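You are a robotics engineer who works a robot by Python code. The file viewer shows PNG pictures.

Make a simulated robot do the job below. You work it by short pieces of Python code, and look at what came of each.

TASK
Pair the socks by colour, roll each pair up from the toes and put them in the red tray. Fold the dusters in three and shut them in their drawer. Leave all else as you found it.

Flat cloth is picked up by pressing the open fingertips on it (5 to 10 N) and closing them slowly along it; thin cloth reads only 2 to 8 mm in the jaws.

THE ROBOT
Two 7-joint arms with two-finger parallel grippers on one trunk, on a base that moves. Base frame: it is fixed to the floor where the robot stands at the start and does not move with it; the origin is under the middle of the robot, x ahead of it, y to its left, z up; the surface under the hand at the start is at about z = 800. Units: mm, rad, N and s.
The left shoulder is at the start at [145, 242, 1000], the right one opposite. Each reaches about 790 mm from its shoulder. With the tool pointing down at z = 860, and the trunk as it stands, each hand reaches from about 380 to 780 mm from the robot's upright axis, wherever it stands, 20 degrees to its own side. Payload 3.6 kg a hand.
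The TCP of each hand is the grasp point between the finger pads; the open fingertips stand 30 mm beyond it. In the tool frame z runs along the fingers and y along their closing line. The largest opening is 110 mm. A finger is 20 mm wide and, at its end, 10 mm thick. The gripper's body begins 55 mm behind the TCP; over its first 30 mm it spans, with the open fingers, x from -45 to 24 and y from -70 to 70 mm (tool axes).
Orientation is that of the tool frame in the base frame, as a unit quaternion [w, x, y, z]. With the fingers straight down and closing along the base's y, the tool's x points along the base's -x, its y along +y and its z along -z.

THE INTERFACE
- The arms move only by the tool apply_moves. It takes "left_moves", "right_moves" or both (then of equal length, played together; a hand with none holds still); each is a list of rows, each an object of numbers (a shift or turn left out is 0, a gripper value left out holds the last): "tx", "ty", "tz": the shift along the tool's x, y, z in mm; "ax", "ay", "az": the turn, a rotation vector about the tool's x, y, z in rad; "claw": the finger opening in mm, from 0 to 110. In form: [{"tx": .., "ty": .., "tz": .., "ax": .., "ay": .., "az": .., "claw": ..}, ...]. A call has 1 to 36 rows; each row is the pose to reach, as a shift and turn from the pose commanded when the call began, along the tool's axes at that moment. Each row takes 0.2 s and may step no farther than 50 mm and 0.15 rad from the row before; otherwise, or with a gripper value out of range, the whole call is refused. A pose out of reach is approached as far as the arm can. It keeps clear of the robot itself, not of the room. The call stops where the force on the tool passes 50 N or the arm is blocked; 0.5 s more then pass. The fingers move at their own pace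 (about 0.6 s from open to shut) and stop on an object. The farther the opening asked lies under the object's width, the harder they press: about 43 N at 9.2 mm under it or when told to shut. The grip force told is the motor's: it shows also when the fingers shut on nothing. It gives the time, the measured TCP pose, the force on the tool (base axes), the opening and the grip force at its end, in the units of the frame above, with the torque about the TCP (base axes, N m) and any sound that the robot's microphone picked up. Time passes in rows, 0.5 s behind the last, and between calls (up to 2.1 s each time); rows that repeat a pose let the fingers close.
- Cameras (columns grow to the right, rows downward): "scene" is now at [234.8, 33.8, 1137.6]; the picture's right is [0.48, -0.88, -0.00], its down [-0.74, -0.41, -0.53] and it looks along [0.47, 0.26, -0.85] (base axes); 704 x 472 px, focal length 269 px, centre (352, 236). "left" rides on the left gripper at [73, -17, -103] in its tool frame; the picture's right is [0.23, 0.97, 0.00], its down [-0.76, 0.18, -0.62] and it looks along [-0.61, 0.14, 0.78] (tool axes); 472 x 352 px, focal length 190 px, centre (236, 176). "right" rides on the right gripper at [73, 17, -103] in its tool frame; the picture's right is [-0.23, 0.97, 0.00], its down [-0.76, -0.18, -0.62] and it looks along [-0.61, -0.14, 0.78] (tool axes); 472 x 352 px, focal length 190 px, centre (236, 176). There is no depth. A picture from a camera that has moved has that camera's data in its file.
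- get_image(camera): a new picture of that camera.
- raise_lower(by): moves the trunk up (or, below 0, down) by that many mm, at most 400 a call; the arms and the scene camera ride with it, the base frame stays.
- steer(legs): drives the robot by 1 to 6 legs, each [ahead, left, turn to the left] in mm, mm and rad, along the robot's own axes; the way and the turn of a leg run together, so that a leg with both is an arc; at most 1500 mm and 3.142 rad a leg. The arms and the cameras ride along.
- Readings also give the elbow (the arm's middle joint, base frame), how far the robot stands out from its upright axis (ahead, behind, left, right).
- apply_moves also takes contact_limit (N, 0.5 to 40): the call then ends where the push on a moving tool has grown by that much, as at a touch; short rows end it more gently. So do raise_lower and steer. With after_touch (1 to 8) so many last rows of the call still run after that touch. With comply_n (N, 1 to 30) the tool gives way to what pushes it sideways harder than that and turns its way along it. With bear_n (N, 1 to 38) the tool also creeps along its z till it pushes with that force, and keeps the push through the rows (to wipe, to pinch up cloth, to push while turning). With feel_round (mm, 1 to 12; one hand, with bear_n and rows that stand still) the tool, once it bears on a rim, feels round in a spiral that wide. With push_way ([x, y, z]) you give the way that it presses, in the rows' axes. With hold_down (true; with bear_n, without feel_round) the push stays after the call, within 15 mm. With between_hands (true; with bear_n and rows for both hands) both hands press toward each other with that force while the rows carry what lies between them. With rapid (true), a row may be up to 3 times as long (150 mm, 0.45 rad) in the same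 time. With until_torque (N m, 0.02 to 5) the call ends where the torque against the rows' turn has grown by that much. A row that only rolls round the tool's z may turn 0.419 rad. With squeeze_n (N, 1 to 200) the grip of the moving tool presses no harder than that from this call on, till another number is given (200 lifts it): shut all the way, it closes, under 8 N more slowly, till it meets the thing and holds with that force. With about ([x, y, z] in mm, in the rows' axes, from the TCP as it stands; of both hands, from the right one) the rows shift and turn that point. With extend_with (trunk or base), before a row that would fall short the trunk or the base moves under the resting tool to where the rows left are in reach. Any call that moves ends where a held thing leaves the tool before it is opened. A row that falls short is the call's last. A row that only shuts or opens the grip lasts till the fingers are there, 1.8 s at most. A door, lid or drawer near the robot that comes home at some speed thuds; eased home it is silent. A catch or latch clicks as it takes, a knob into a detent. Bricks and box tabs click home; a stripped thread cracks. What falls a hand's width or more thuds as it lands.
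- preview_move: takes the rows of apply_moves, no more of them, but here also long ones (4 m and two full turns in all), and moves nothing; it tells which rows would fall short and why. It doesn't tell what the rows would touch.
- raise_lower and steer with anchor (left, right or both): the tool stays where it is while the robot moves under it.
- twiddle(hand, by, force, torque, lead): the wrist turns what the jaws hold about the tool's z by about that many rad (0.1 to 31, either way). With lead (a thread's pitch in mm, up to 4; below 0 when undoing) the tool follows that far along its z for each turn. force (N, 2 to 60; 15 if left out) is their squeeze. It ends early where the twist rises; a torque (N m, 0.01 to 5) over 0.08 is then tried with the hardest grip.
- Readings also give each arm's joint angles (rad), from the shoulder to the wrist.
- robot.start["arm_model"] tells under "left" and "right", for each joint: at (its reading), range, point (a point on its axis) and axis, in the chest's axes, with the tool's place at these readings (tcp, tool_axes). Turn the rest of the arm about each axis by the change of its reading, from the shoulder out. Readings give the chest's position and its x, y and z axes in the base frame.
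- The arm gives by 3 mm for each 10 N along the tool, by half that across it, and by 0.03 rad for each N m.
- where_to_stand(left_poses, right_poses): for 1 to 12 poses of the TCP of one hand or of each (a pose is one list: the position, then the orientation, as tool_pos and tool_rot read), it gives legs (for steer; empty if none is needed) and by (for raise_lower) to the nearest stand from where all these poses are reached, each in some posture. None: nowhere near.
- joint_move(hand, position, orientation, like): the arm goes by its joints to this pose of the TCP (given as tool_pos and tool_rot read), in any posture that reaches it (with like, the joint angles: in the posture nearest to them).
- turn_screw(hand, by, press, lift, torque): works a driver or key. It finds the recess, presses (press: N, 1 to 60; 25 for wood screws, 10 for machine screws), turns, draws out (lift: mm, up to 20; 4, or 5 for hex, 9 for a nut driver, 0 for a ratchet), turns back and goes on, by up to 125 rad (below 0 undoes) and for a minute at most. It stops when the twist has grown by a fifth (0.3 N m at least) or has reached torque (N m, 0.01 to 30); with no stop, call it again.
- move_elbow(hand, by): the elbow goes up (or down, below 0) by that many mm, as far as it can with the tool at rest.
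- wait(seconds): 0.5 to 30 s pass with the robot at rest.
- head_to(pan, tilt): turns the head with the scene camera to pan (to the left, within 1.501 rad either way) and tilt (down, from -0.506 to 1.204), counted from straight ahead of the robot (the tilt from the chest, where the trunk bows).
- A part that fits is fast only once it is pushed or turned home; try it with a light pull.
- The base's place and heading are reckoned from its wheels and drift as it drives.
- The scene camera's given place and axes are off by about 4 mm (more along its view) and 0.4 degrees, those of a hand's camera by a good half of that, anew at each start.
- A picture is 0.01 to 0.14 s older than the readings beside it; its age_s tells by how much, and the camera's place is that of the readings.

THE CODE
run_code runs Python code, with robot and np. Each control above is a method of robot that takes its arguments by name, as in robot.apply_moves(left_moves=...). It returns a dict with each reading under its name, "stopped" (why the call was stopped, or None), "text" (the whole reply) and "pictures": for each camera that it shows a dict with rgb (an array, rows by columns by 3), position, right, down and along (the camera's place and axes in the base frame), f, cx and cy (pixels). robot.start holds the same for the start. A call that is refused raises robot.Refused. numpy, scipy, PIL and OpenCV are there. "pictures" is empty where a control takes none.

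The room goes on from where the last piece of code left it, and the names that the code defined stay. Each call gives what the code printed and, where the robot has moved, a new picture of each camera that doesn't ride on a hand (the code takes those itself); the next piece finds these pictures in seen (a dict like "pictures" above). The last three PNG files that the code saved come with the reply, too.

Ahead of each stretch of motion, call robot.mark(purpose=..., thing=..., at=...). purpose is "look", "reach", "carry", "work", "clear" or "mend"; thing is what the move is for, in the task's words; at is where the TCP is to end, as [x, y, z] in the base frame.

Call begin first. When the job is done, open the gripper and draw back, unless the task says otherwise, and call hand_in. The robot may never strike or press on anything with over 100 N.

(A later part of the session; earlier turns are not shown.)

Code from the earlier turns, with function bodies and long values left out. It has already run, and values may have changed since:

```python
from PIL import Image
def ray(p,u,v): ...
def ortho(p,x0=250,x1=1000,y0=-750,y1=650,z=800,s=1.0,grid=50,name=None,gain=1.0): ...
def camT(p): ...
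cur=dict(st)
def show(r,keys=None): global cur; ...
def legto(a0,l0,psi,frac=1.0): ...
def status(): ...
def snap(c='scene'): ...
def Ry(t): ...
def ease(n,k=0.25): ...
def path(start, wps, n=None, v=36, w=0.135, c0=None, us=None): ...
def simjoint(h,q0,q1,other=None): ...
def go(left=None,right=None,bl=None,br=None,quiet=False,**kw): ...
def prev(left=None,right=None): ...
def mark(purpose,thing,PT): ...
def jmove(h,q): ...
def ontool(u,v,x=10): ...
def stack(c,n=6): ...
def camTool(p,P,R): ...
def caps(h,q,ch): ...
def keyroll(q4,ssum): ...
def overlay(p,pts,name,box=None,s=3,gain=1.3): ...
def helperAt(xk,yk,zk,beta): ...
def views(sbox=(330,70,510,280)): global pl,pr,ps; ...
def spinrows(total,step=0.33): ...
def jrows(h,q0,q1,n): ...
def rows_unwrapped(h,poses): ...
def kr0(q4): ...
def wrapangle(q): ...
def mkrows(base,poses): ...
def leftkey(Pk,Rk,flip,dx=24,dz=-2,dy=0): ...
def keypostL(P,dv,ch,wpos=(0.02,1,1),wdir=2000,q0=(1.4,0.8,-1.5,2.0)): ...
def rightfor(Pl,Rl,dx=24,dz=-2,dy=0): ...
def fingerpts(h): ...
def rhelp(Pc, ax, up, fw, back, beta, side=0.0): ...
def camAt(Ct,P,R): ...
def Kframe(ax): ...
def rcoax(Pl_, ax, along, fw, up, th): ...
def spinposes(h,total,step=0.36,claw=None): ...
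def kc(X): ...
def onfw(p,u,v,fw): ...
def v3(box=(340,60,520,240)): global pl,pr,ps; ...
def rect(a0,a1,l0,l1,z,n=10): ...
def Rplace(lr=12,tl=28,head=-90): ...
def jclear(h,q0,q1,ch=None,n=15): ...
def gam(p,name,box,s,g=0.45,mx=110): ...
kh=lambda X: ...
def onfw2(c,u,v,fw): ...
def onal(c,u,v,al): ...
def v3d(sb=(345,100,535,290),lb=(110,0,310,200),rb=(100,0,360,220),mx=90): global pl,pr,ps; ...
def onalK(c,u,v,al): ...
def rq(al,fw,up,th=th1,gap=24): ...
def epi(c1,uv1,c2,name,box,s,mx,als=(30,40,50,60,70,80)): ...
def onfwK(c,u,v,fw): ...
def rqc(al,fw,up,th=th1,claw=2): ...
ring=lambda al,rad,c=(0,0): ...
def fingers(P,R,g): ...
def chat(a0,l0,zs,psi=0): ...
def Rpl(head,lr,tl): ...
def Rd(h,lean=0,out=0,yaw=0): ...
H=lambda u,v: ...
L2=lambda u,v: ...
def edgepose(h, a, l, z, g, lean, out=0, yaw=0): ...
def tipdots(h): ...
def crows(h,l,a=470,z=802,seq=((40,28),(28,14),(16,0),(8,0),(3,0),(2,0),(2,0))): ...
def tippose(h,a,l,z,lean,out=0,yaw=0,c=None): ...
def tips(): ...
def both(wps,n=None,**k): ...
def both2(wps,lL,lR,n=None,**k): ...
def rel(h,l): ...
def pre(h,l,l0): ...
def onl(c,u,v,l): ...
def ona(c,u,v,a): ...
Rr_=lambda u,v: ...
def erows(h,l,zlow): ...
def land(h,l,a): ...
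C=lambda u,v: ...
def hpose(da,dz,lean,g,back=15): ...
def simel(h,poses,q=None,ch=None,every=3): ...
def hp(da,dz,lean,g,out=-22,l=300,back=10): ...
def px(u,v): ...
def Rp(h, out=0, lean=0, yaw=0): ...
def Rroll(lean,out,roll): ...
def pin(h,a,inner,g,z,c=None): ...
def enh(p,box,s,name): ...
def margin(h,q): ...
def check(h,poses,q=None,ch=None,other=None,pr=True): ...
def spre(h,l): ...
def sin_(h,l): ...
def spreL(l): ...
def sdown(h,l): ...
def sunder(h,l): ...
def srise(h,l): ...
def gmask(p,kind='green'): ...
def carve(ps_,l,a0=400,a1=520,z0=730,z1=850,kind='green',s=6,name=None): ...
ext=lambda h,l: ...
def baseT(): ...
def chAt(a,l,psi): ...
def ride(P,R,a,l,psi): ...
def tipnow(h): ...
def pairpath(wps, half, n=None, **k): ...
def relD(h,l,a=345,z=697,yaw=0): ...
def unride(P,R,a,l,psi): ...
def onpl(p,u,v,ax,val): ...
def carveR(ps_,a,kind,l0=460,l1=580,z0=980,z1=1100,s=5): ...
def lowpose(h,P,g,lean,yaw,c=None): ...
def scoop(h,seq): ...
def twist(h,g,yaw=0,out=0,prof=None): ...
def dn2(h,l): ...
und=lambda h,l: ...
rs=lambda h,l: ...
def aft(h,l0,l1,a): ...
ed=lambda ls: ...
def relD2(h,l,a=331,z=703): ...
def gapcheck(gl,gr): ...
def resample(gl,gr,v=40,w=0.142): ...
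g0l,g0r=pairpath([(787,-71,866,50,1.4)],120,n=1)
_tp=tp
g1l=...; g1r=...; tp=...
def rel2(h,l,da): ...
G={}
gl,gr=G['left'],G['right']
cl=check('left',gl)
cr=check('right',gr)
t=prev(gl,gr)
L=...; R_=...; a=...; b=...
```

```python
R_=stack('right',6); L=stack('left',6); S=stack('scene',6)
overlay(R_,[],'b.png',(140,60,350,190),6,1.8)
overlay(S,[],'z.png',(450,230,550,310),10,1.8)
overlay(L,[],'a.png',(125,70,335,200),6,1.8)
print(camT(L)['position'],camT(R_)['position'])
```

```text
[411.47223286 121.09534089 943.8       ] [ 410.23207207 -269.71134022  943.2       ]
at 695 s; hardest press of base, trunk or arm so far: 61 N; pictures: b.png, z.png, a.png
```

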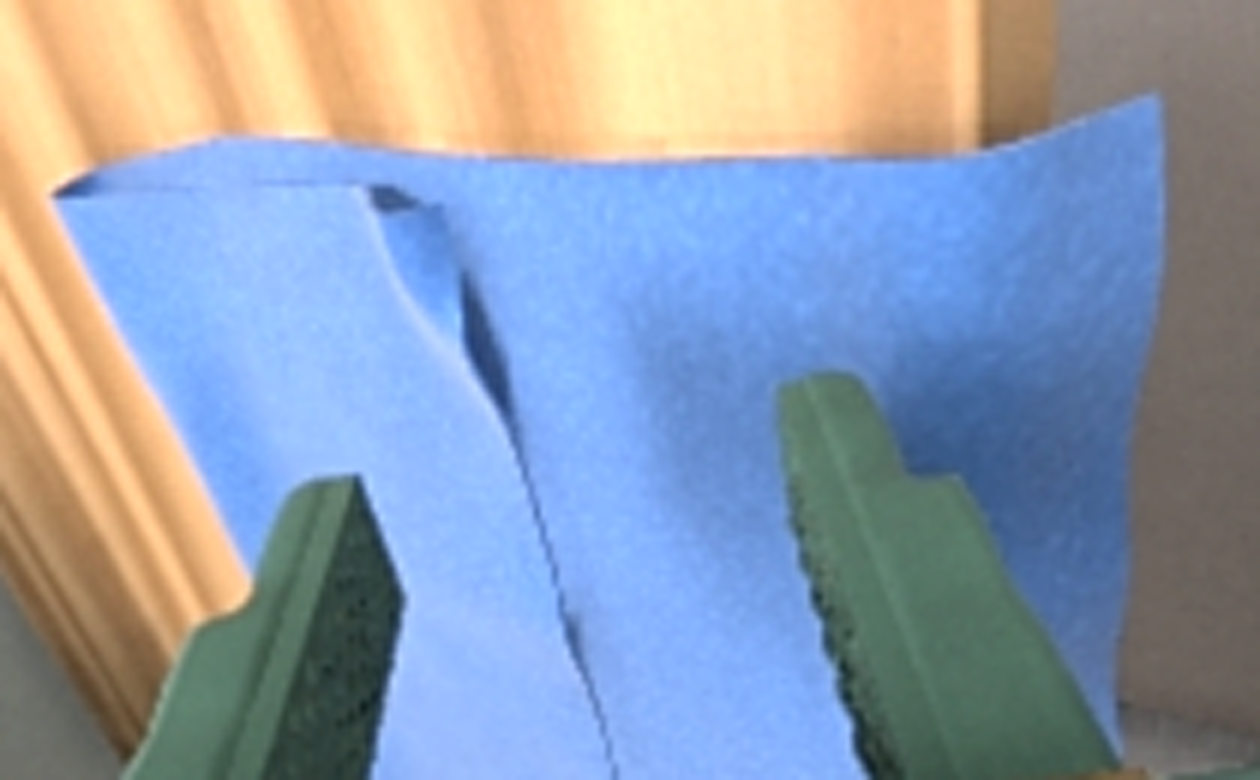

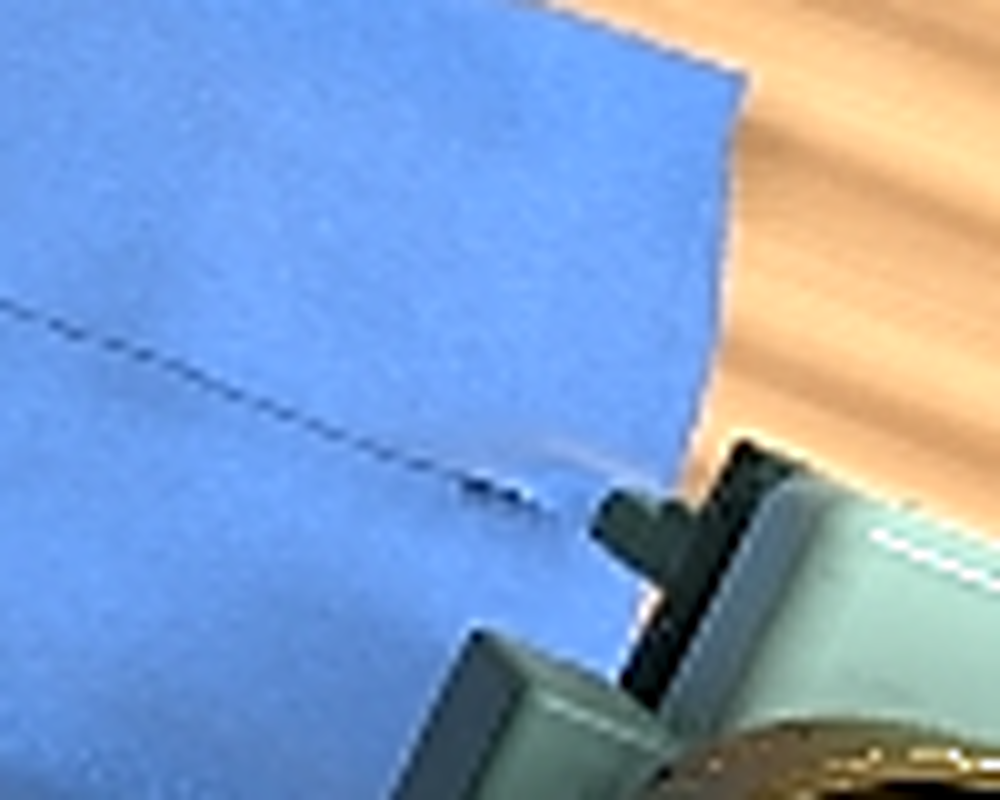

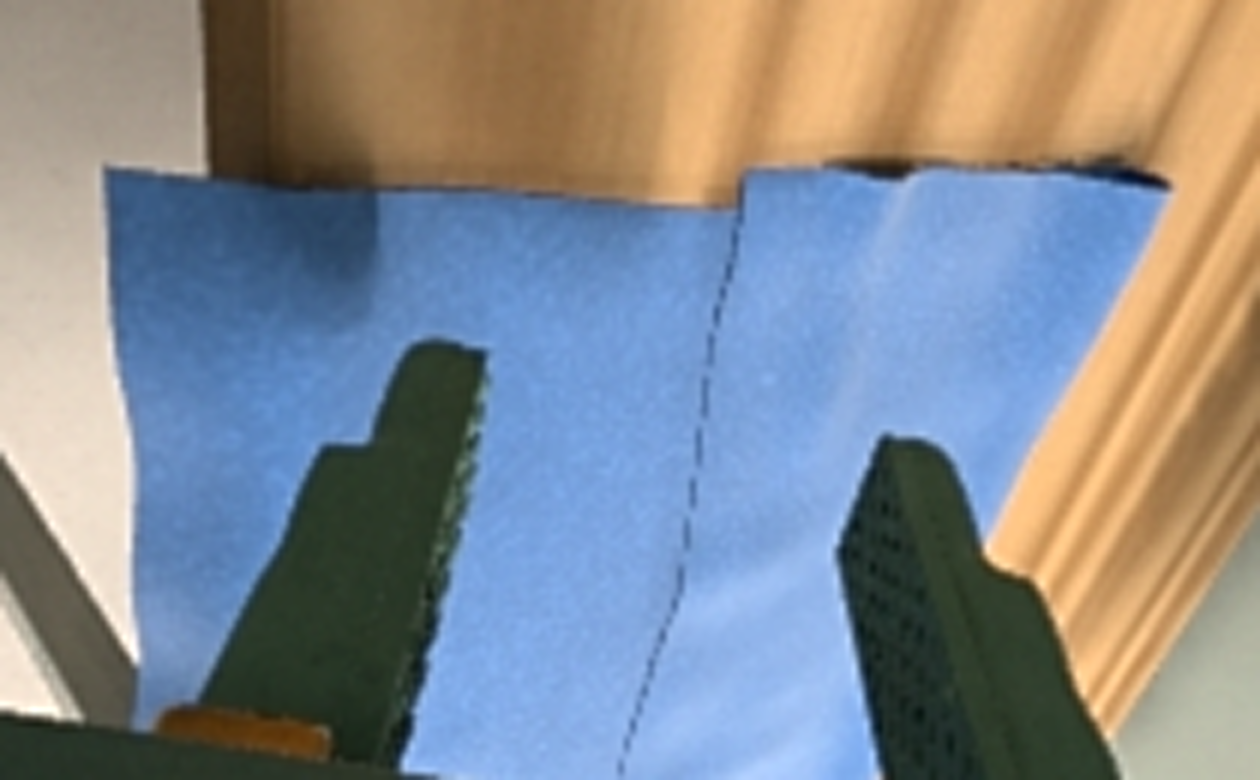

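```python
gl=dn2('left',47)+und('left',47); gr=dn2('right',-198)+und('right',-198)
cl=check('left',gl); cr=check('right',gr); t=prev(gl,gr); gapcheck(gl,gr)
if cl[1]<1 and cr[1]<1 and cl[3]>-0.1 and cr[3]>-0.1 and 'every row' in t:
    mark('reach','blue duster',gl[-1][0]); go(gl,gr)
    L=stack('left',3);R_=stack('right',3)
    Image.fromarray(np.clip(np.hstack([L['rgb'],R_['rgb']])*1.5,0,255).astype(np.uint8)).resize((1888,704)).save('h.png')
```

```text
chk left 5 err 0.0 jmargin (0.14, 4) q2min 0.56 swivel (-6, -4, -4) {'table': 67, 'dsideR': 51} [ 1.31  0.56 -1.89  2.23  0.85 -1.88  0.86]
chk right 5 err 0.0 jmargin (0.06, 4) q2min 0.69 swivel (-5, -3, -3) {'table': 67} [ 1.29  0.69 -1.9   2.31  0.81 -1.9   0.89]
preview: every row is in reach
armgap 125 max turn 0.023
t 696.8 stopped: None
left T [472.   46.  819.1] F [-0.3 -0.8  0.2] gap 65.9 grip 0.0 q [ 1.32  0.55 -1.89  2.23  0.86 -1.89  0.87] elb [ 380.  326. 1032.]
right T [ 472.1 -197.5  818.9] F [ 1.1  1.1 -0.6] gap 66.6 grip 0.2 q [ 1.27  0.7  -1.88  2.31  0.82 -1.91  0.88] elb [ 384. -477. 1032.]
["left joints allow a turn about the tool's z of: [4.363, -3.665]", "right joints allow a turn about the tool's z of: [3.665, -4.363]", 'hardest press of base, trunk or arm so far: 61 N', 'stops so far: 1']
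at 697 s; hardest press of base, trunk or arm so far: 61 N; pictures: scene, h.png
```

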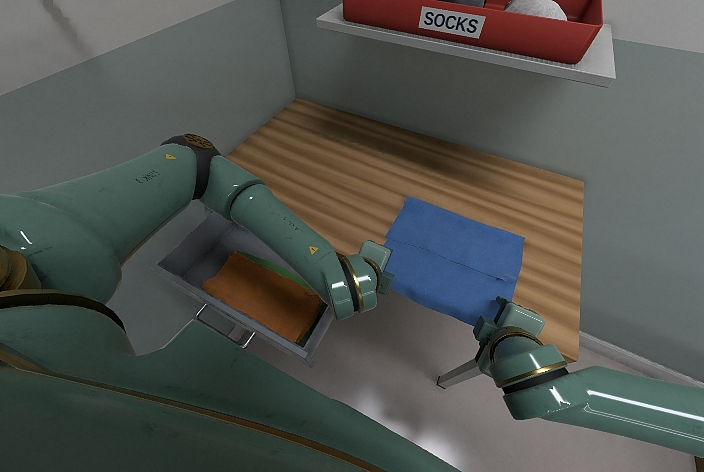

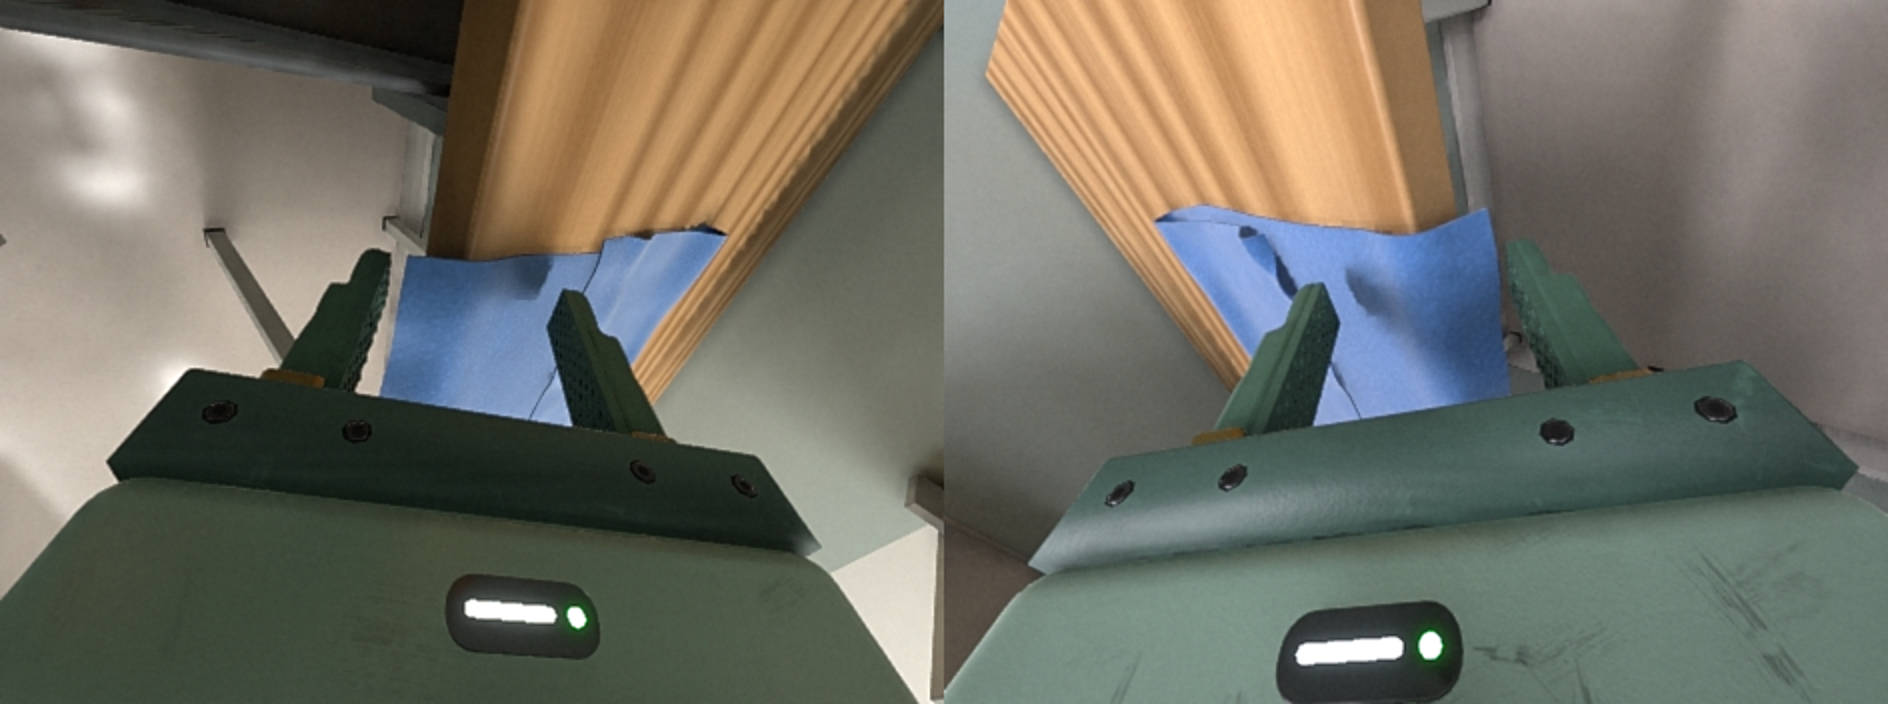

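```python
gl=rs('left',47); gr=rs('right',-198)
cl=check('left',gl); cr=check('right',gr); t=prev(gl,gr)
if cl[1]<1 and cr[1]<1 and cl[3]>-0.1 and cr[3]>-0.1 and 'every row' in t:
    mark('reach','blue duster',gl[-1][0]); go(gl,gr)
    L=stack('left',3);R_=stack('right',3)
    Image.fromarray(np.clip(np.hstack([L['rgb'],R_['rgb']])*1.5,0,255).astype(np.uint8)).resize((1888,704)).save('h.png')
    overlay(L,[],'a.png',(180,90,310,190),8,1.8); overlay(R_,[],'b.png',(170,80,300,180),8,1.8)
    print(tipnow('left'),tipnow('right'))
```

```text
chk left 7 err 0.0 jmargin (0.21, 4) q2min 0.56 swivel (-6, -4, -6) {'table': 72, 'dsideR': 54} [ 1.3   0.56 -1.89  2.31  0.9  -1.99  0.93]
chk right 7 err 0.0 jmargin (0.13, 4) q2min 0.7 swivel (-6, -4, -6) {'table': 72} [ 1.25  0.7  -1.88  2.38  0.85 -2.01  0.94]
preview: every row is in reach
t 698.5 stopped: None
left T [451.5  47.1 827.9] F [ 0.2 -0.6  0.3] gap 1.8 grip 42.6 q [ 1.31  0.56 -1.91  2.31  0.9  -1.99  0.95] elb [ 378.  327. 1031.]
right T [ 451.1 -198.3  827.6] F [ 1.2  1.3 -0.4] gap 2.9 grip 18.0 q [ 1.26  0.7  -1.89  2.39  0.85 -2.01  0.95] elb [ 382. -478. 1029.]
["left joints allow a turn about the tool's z of: [4.538, -3.665]", "right joints allow a turn about the tool's z of: [3.665, -4.538]", 'hardest press of base, trunk or arm so far: 61 N', 'stops so far: 1']
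[470.68893198  47.04918101 804.87142446] [ 470.39527107 -198.28162949  804.62182641]
at 699 s; hardest press of base, trunk or arm so far: 61 N; pictures: scene, h.png, a.png, b.png
```

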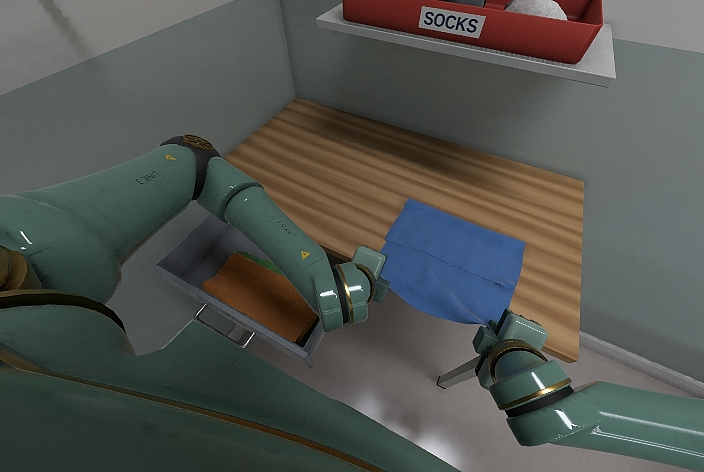

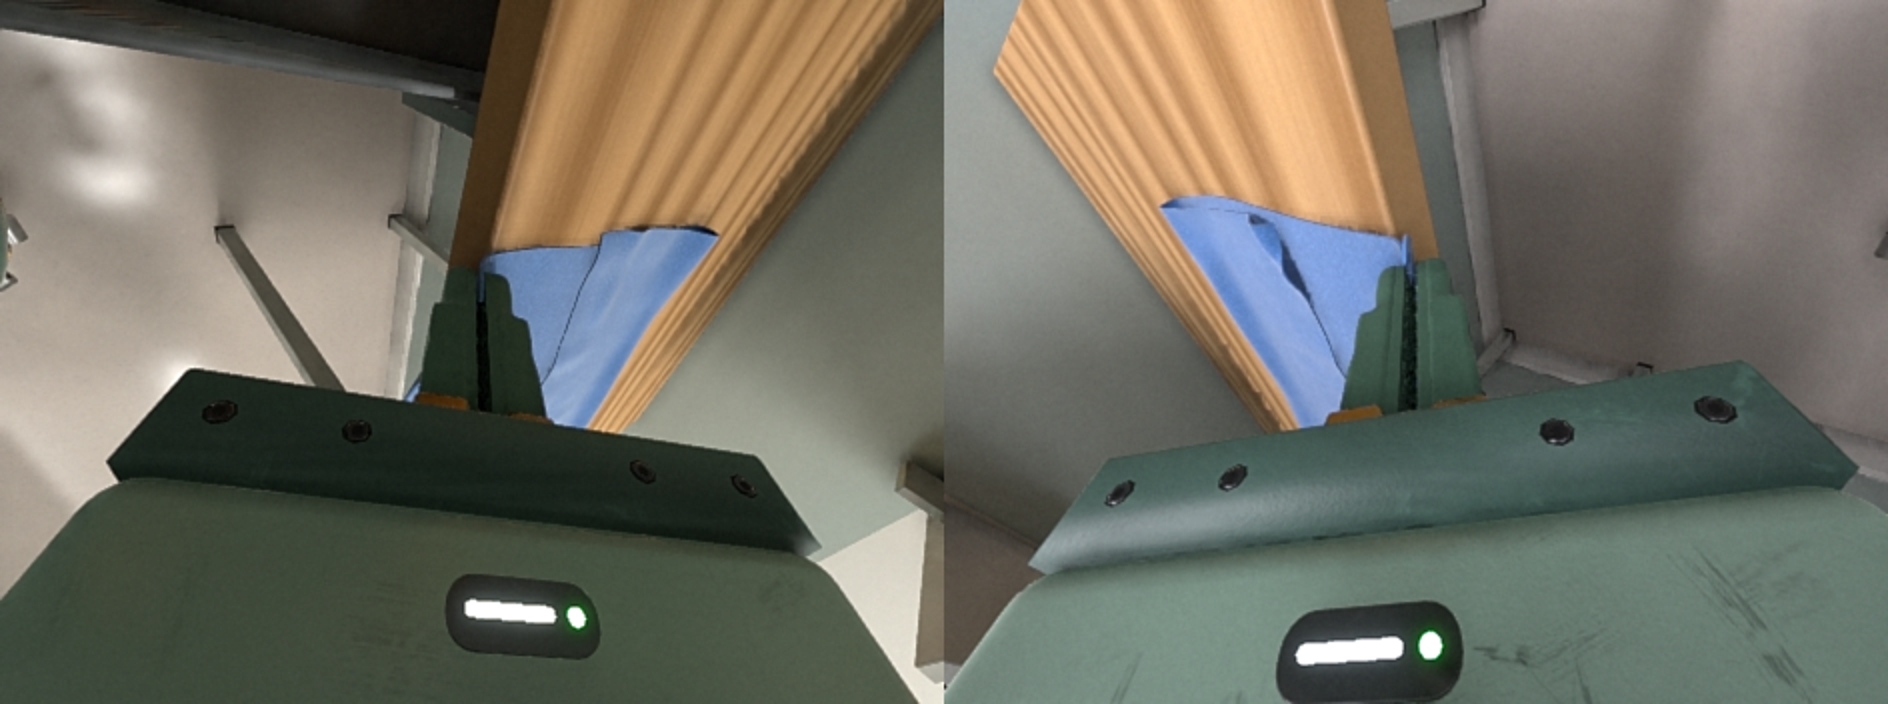

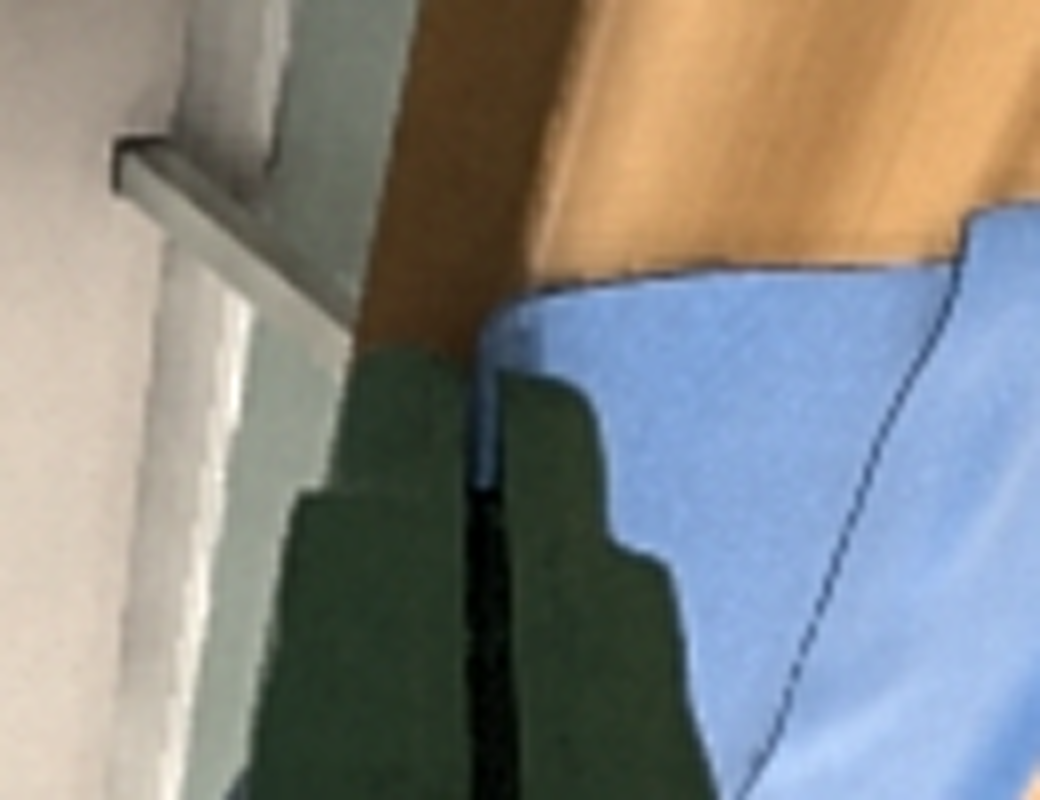

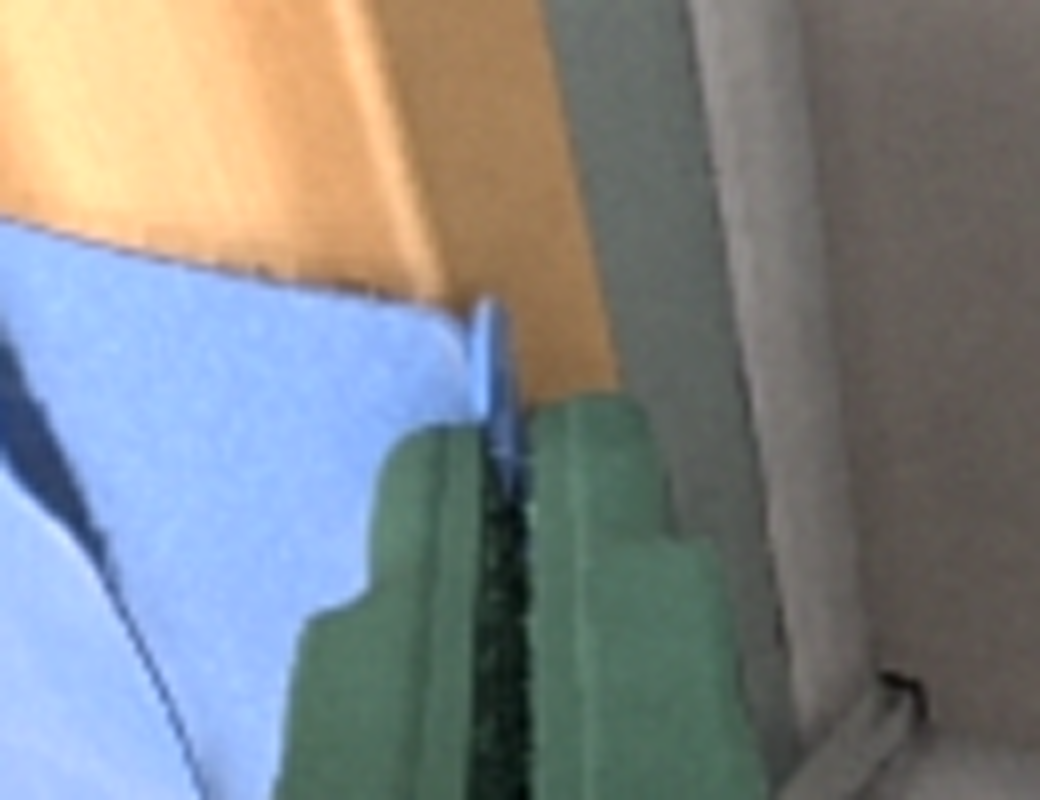

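```python
r=robot.get_image(camera='scene'); print({k:v for k,v in r.items() if 'open' in k or 'grip' in k})
S=stack('scene',6); R_=stack('right',8); L=stack('left',6)
ortho(camT(S),400,800,-280,140,806,2.5,50,'o.png',1.5)
overlay(S,[],'z.png',(430,270,530,350),10,1.8)
overlay(R_,[],'b.png',(205,100,265,160),16,2.0)
```

```text
{}
at 699 s; hardest press of base, trunk or arm so far: 61 N; pictures: o.png, z.png, b.png
```

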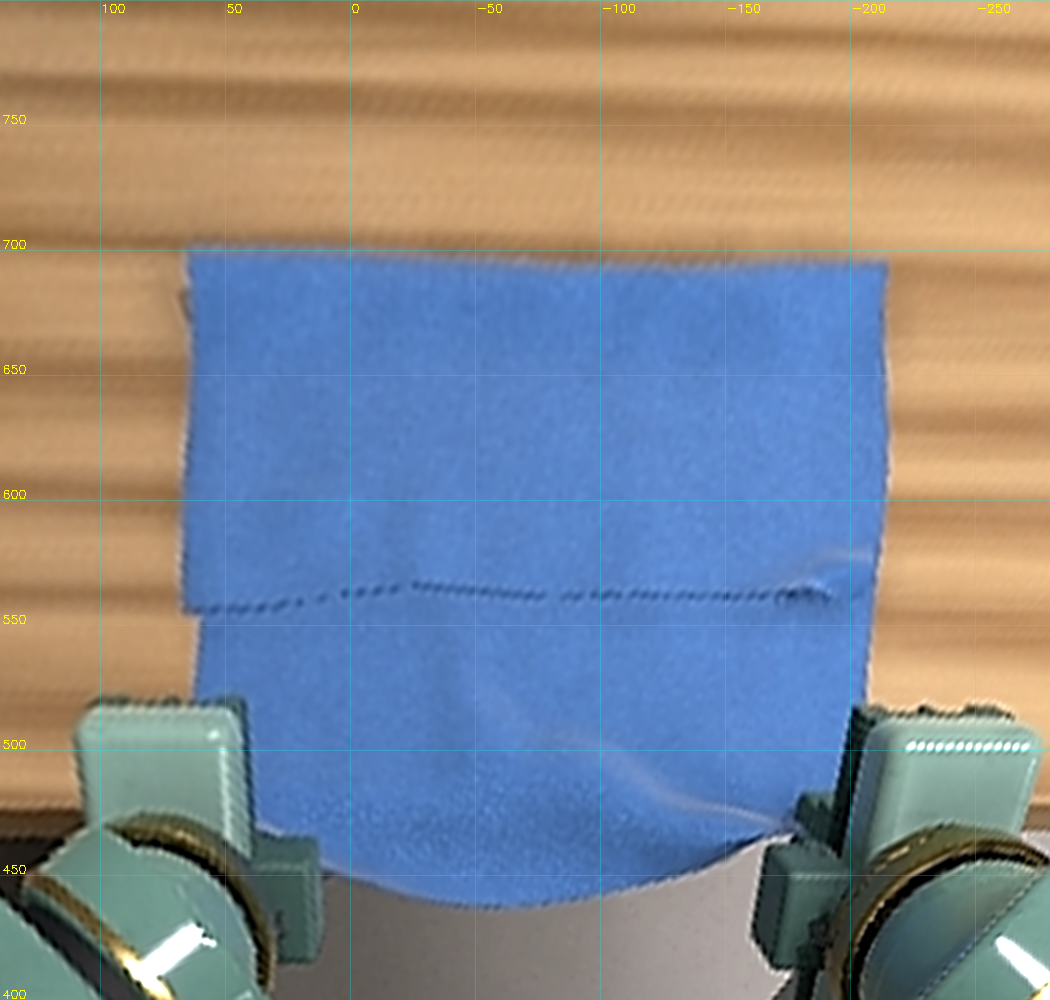

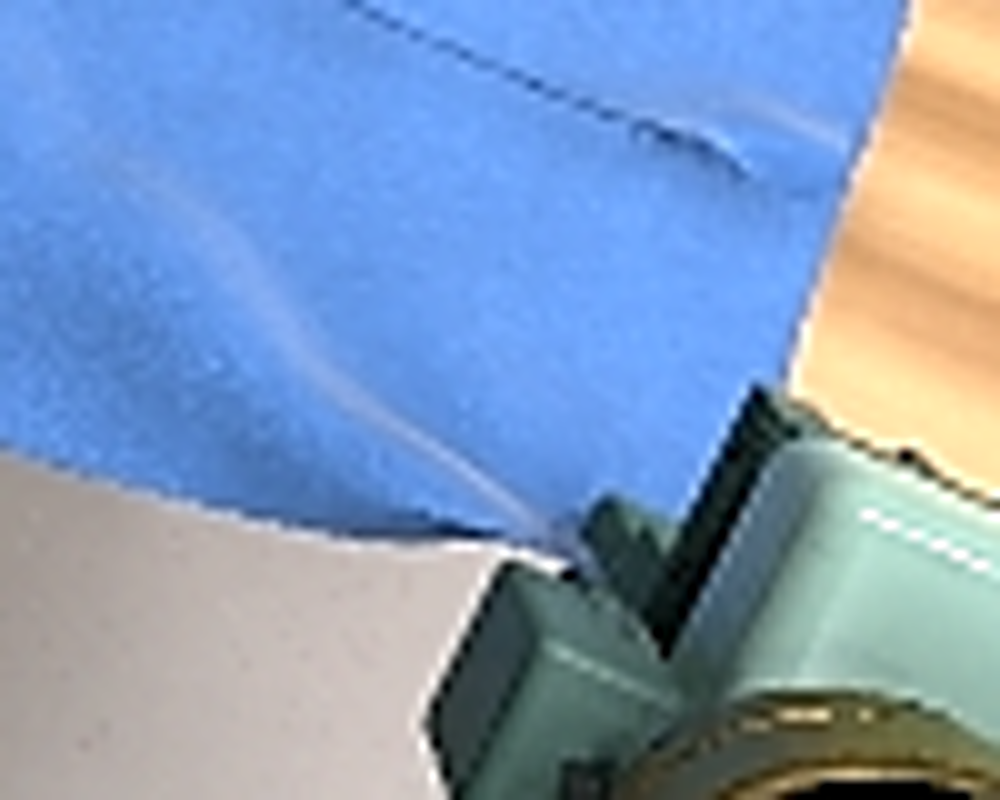

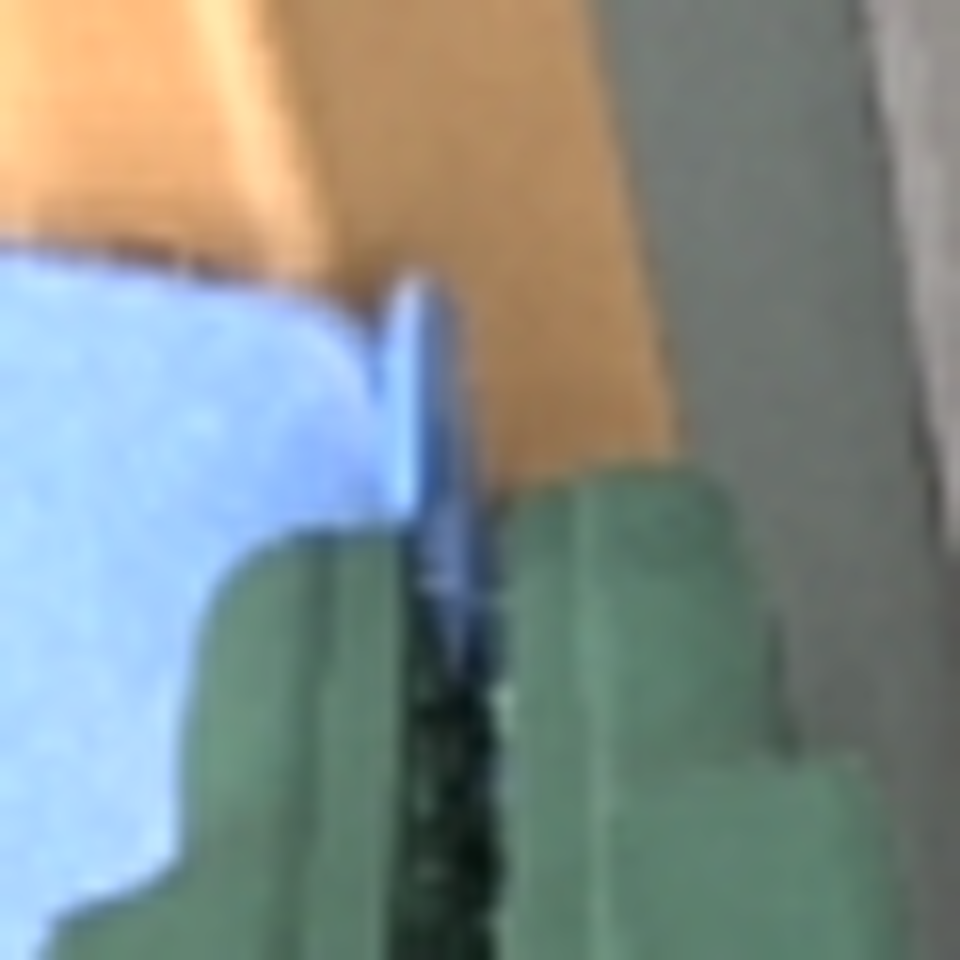

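```python
r=robot.wait(seconds=0.5); show(r)
R_=stack('right',8); L=stack('left',8)
overlay(R_,[],'b.png',(205,100,265,160),16,2.0); overlay(L,[],'a.png',(210,105,270,165),16,2.0)
for h,p_,pts in (('right',R_,[(231,117),(233.7,141.5),(229,125)]),('left',L,[(240.5,151),(240,132)])):
    P,R=tp(h); c=camT(p_)
    for u,v in pts:
        d=ray(c,u,v); o=np.array(c['position'])
        for x in (10,18):
            s=(x-(o-P)@R[:,0])/(d@R[:,0]); print(h,(u,v),x,(R.T@(o+s*d-P)).round(1))
```

```text
t 699.0 stopped: None
left T [451.6  47.2 827.9] F [-0.1 -1.   0.3] gap 1.8 grip 42.0 q [ 1.31  0.56 -1.91  2.31  0.9  -1.99  0.94] elb [ 378.  327. 1031.]
right T [ 451.3 -198.5  827.5] F [ 1.2  1.3 -0.4] gap 2.9 grip 17.7 q [ 1.26  0.7  -1.89  2.39  0.85 -2.01  0.95] elb [ 382. -478. 1029.]
['hardest press of base, trunk or arm so far: 61 N', 'stops so far: 1']
right (231, 117) 10 [10.  -2.9 64.5]
right (231, 117) 18 [18.  -0.4 43. ]
right (233.7, 141.5) 10 [10.   0.1 16.9]
right (233.7, 141.5) 18 [18.   2.2  1.5]
right (229, 125) 10 [10.  -4.2 47.6]
right (229, 125) 18 [18.  -1.6 28.2]
left (240.5, 151) 10 [10.   1.6  6.2]
left (240.5, 151) 18 [18.  -0.7 -7.5]
left (240, 132) 10 [10.   1.7 34.7]
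left (240, 132) 18 [18.  -0.6 17.4]
at 699 s; hardest press of base, trunk or arm so far: 61 N; pictures: scene, b.png, a.png
```

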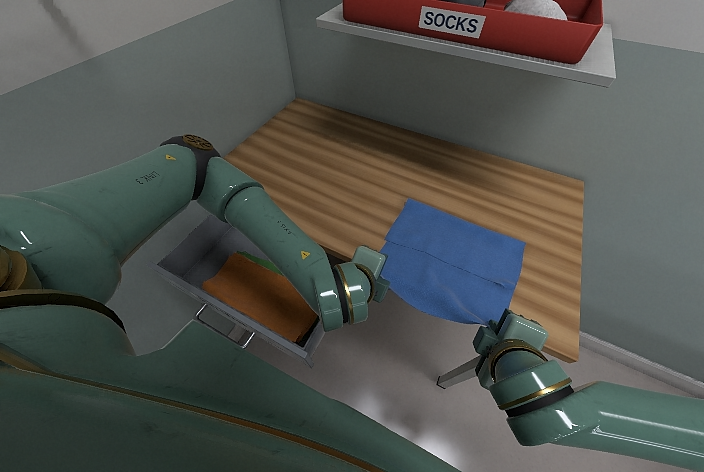

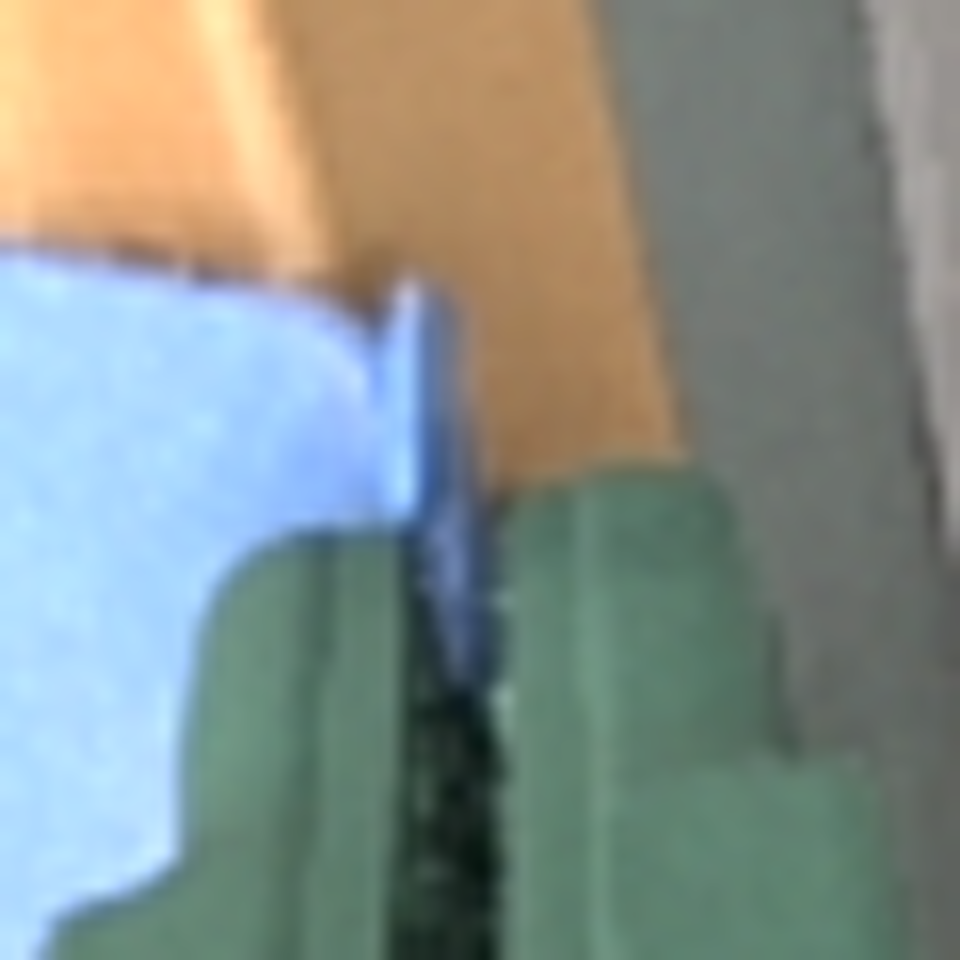

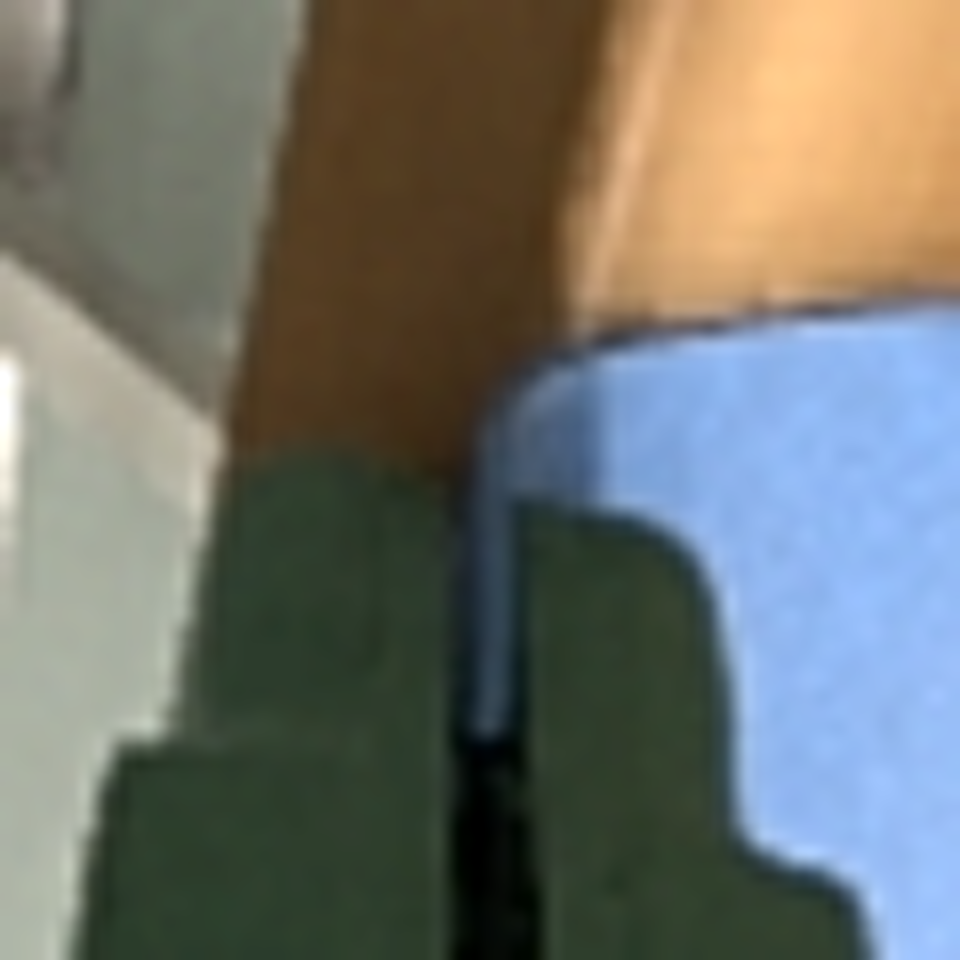

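```python
print(baseT())
def scoopD(h,l): return [edgepose(h,a,l,z,g,76) for a,z,g in [(442,757,80),(466,757,76),(484,757,74),(486,763,68),(475,769,60),(466,780,48),(461,792,36),(460,797,24),(460,798,14)]]
def scoopL(h,l): return [edgepose(h,a,l,z,g,76) for a,z,g in [(432,768,70),(445,776,60),(458,778,54),(468,779,52),(469,784,46),(469,790,40),(469,796,32),(469,799,22),(469,800,14)]]
for stand in [(-48,-68,0.039),(-62,-70,0.0),(-50,-74,0.02)]:
    ch=chAt(*stand); print('stand',stand,[ride(tipnow(h),np.eye(3),*stand)[0].round(1) for h in ('left','right')])
    for h,l0,l1 in (('left',46,17),('right',-198,-168)):
        q=np.array(cur[h+'_joint angles'])
        F=[tippose(h,a,l0,z,ln) for a,z,ln in [(364,838,36),(392,880,30),(440,905,22),(488,893,12),(518,858,3),(528,826,-4),(528,819,-3)]]
        q=check(h,F,q,ch)[0]
        q=check(h,aft(h,l0,l1,528),q,ch)[0]
        q=check(h,scoopL(h,l1),q,ch)[0]
```

```text
(np.float64(59.69910869768006), np.float64(-68.0310695249059), 0.03899999999999998)
stand (-48, -68, 0.039) [array([363.1,  47.2, 804.9]), array([ 362.8, -198.4,  804.5])]
chk left 7 err 0.0 jmargin (0.15, 4) q2min 0.24 swivel (-6, -2, -6) {} [ 1.5   0.25 -1.53  1.1   1.96 -1.78 -0.2 ]
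chk left 19 err 0.0 jmargin (0.32, 4) q2min 0.25 swivel (-7, -2, -3) {'drawer': 18, 'dsideR': 22} [ 1.18  0.36 -2.1   1.9   0.25 -2.12  1.18]
chk left 9 err 0.0 jmargin (0.46, 3) q2min 0.34 swivel (-2, 4, 3) {'drawer': 24, 'dsideR': 26} [ 1.27  0.34 -2.1   1.85  0.27 -2.    1.15]
chk right 7 err 0.0 jmargin (0.07, 4) q2min 0.42 swivel (-5, -2, -4) {} [ 1.49  0.42 -1.53  1.25  1.96 -1.77 -0.15]
chk right 19 err 0.0 jmargin (0.23, 4) q2min 0.42 swivel (-8, -2, -4) {} [ 1.13  0.49 -2.06  1.98  0.2  -2.15  1.18]
chk right 9 err 0.0 jmargin (0.5, 3) q2min 0.48 swivel (-3, 3, 2) {} [ 1.22  0.48 -2.06  1.93  0.22 -2.04  1.15]
stand (-62, -70, 0.0) [array([353.3,  29.1, 804.9]), array([ 343.4, -216.3,  804.5])]
chk left 7 err 0.0 jmargin (0.16, 4) q2min 0.28 swivel (-4, -1, -4) {} [ 1.51  0.29 -1.56  1.07  1.98 -1.76 -0.23]
chk left 19 err 0.0 jmargin (0.32, 4) q2min 0.28 swivel (-5, 0, -1) {'drawer': 18, 'dsideR': 22} [ 1.19  0.4  -2.09  1.9   0.25 -2.1   1.19]
chk left 9 err 0.0 jmargin (0.46, 3) q2min 0.38 swivel (0, 6, 5) {'drawer': 24, 'dsideR': 26} [ 1.28  0.39 -2.1   1.85  0.27 -1.98  1.16]
chk right 7 err 0.0 jmargin (0.14, 4) q2min 0.3 swivel (-5, -2, -5) {} [ 1.51  0.31 -1.54  1.08  1.97 -1.77 -0.24]
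chk right 19 err 0.0 jmargin (0.31, 4) q2min 0.3 swivel (-6, -1, -2) {} [ 1.16  0.44 -2.06  1.92  0.19 -2.06  1.14]
chk right 9 err 0.0 jmargin (0.5, 3) q2min 0.42 swivel (-1, 4, 3) {} [ 1.25  0.43 -2.06  1.86  0.21 -1.95  1.11]
stand (-50, -74, 0.02) [array([363.3,  33.4, 804.9]), array([ 358.3, -212.2,  804.5])]
chk left 7 err 0.0 jmargin (0.13, 4) q2min 0.29 swivel (-4, -1, -4) {} [ 1.51  0.29 -1.55  1.13  1.97 -1.76 -0.2 ]
chk left 19 err 0.0 jmargin (0.3, 4) q2min 0.29 swivel (-6, -1, -2) {'drawer': 18, 'dsideR': 22} [ 1.18  0.39 -2.1   1.92  0.24 -2.12  1.19]
chk left 9 err 0.0 jmargin (0.46, 3) q2min 0.37 swivel (-1, 5, 4) {'drawer': 24, 'dsideR': 26} [ 1.27  0.38 -2.1   1.87  0.26 -2.01  1.16]
chk right 7 err 0.0 jmargin (0.1, 4) q2min 0.36 swivel (-6, -3, -6) {} [ 1.48  0.37 -1.51  1.2   1.95 -1.79 -0.16]
chk right 19 err 0.0 jmargin (0.26, 4) q2min 0.37 swivel (-9, -3, -5) {} [ 1.13  0.45 -2.05  1.95  0.2  -2.13  1.17]
chk right 9 err 0.0 jmargin (0.5, 3) q2min 0.44 swivel (-4, 2, 1) {} [ 1.22  0.44 -2.06  1.9   0.23 -2.02  1.14]
at 699 s; hardest press of base, trunk or arm so far: 61 N; pictures: none, as the robot has not moved
```

```python
leg=legto(-49,-73,0.039); print(leg)
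mark('work','blue duster',ride(*tp('left'),-49,-73,0.039)[0])
r=robot.steer(legs=[leg]); show(r); status(); print(tipnow('left'),tipnow('right'))
S=stack('scene',4); R_=stack('right',3); L=stack('left',3)
ortho(camT(S),320,720,-280,140,806,2.5,50,'o.png',1.5)
Image.fromarray(np.clip(np.hstack([L['rgb'],R_['rgb']])*1.5,0,255).astype(np.uint8)).resize((1888,704)).save('h.png')
```

```text
[-108.81019266979159, -0.7269614152196456, 0.0]
t 700.7 stopped: None
left T [343.4  40.4 827.5] F [-0.2 -0.3 -0.1] gap 1.8 grip 42.1 q [ 1.31  0.56 -1.91  2.31  0.9  -2.    0.95] elb [ 271.  320. 1030.]
right T [ 343.3 -205.   827.3] F [ 1.   0.6 -0.5] gap 2.9 grip 17.5 q [ 1.26  0.7  -1.89  2.39  0.85 -2.01  0.95] elb [ 273. -484. 1029.]
['hardest press of base, trunk or arm so far: 61 N', 'stops so far: 1']
left swivel -5 {'shelf': 421, 'tray': 435, 'brL': 527, 'brR': 540, 'wallL': 218, 'wallB': 623, 'table': 160, 'towel': 96, 'rail': 177, 'drawer': 70, 'handle': 200, 'dsideR': 62, 'dsideL': 254}
right swivel -5 {'shelf': 430, 'tray': 452, 'brL': 696, 'brR': 517, 'wallL': 745, 'wallB': 624, 'table': 161, 'towel': 629, 'rail': 668, 'drawer': 261, 'handle': 413, 'dsideR': 271, 'dsideL': 655}
gap 126 base [-48. -78.   0.] 0.033
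[362.69318688  40.36902265 804.48698323] [ 362.56037248 -205.07073036  804.28698323]
at 701 s; hardest press of base, trunk or arm so far: 61 N; pictures: scene, o.png, h.png
```

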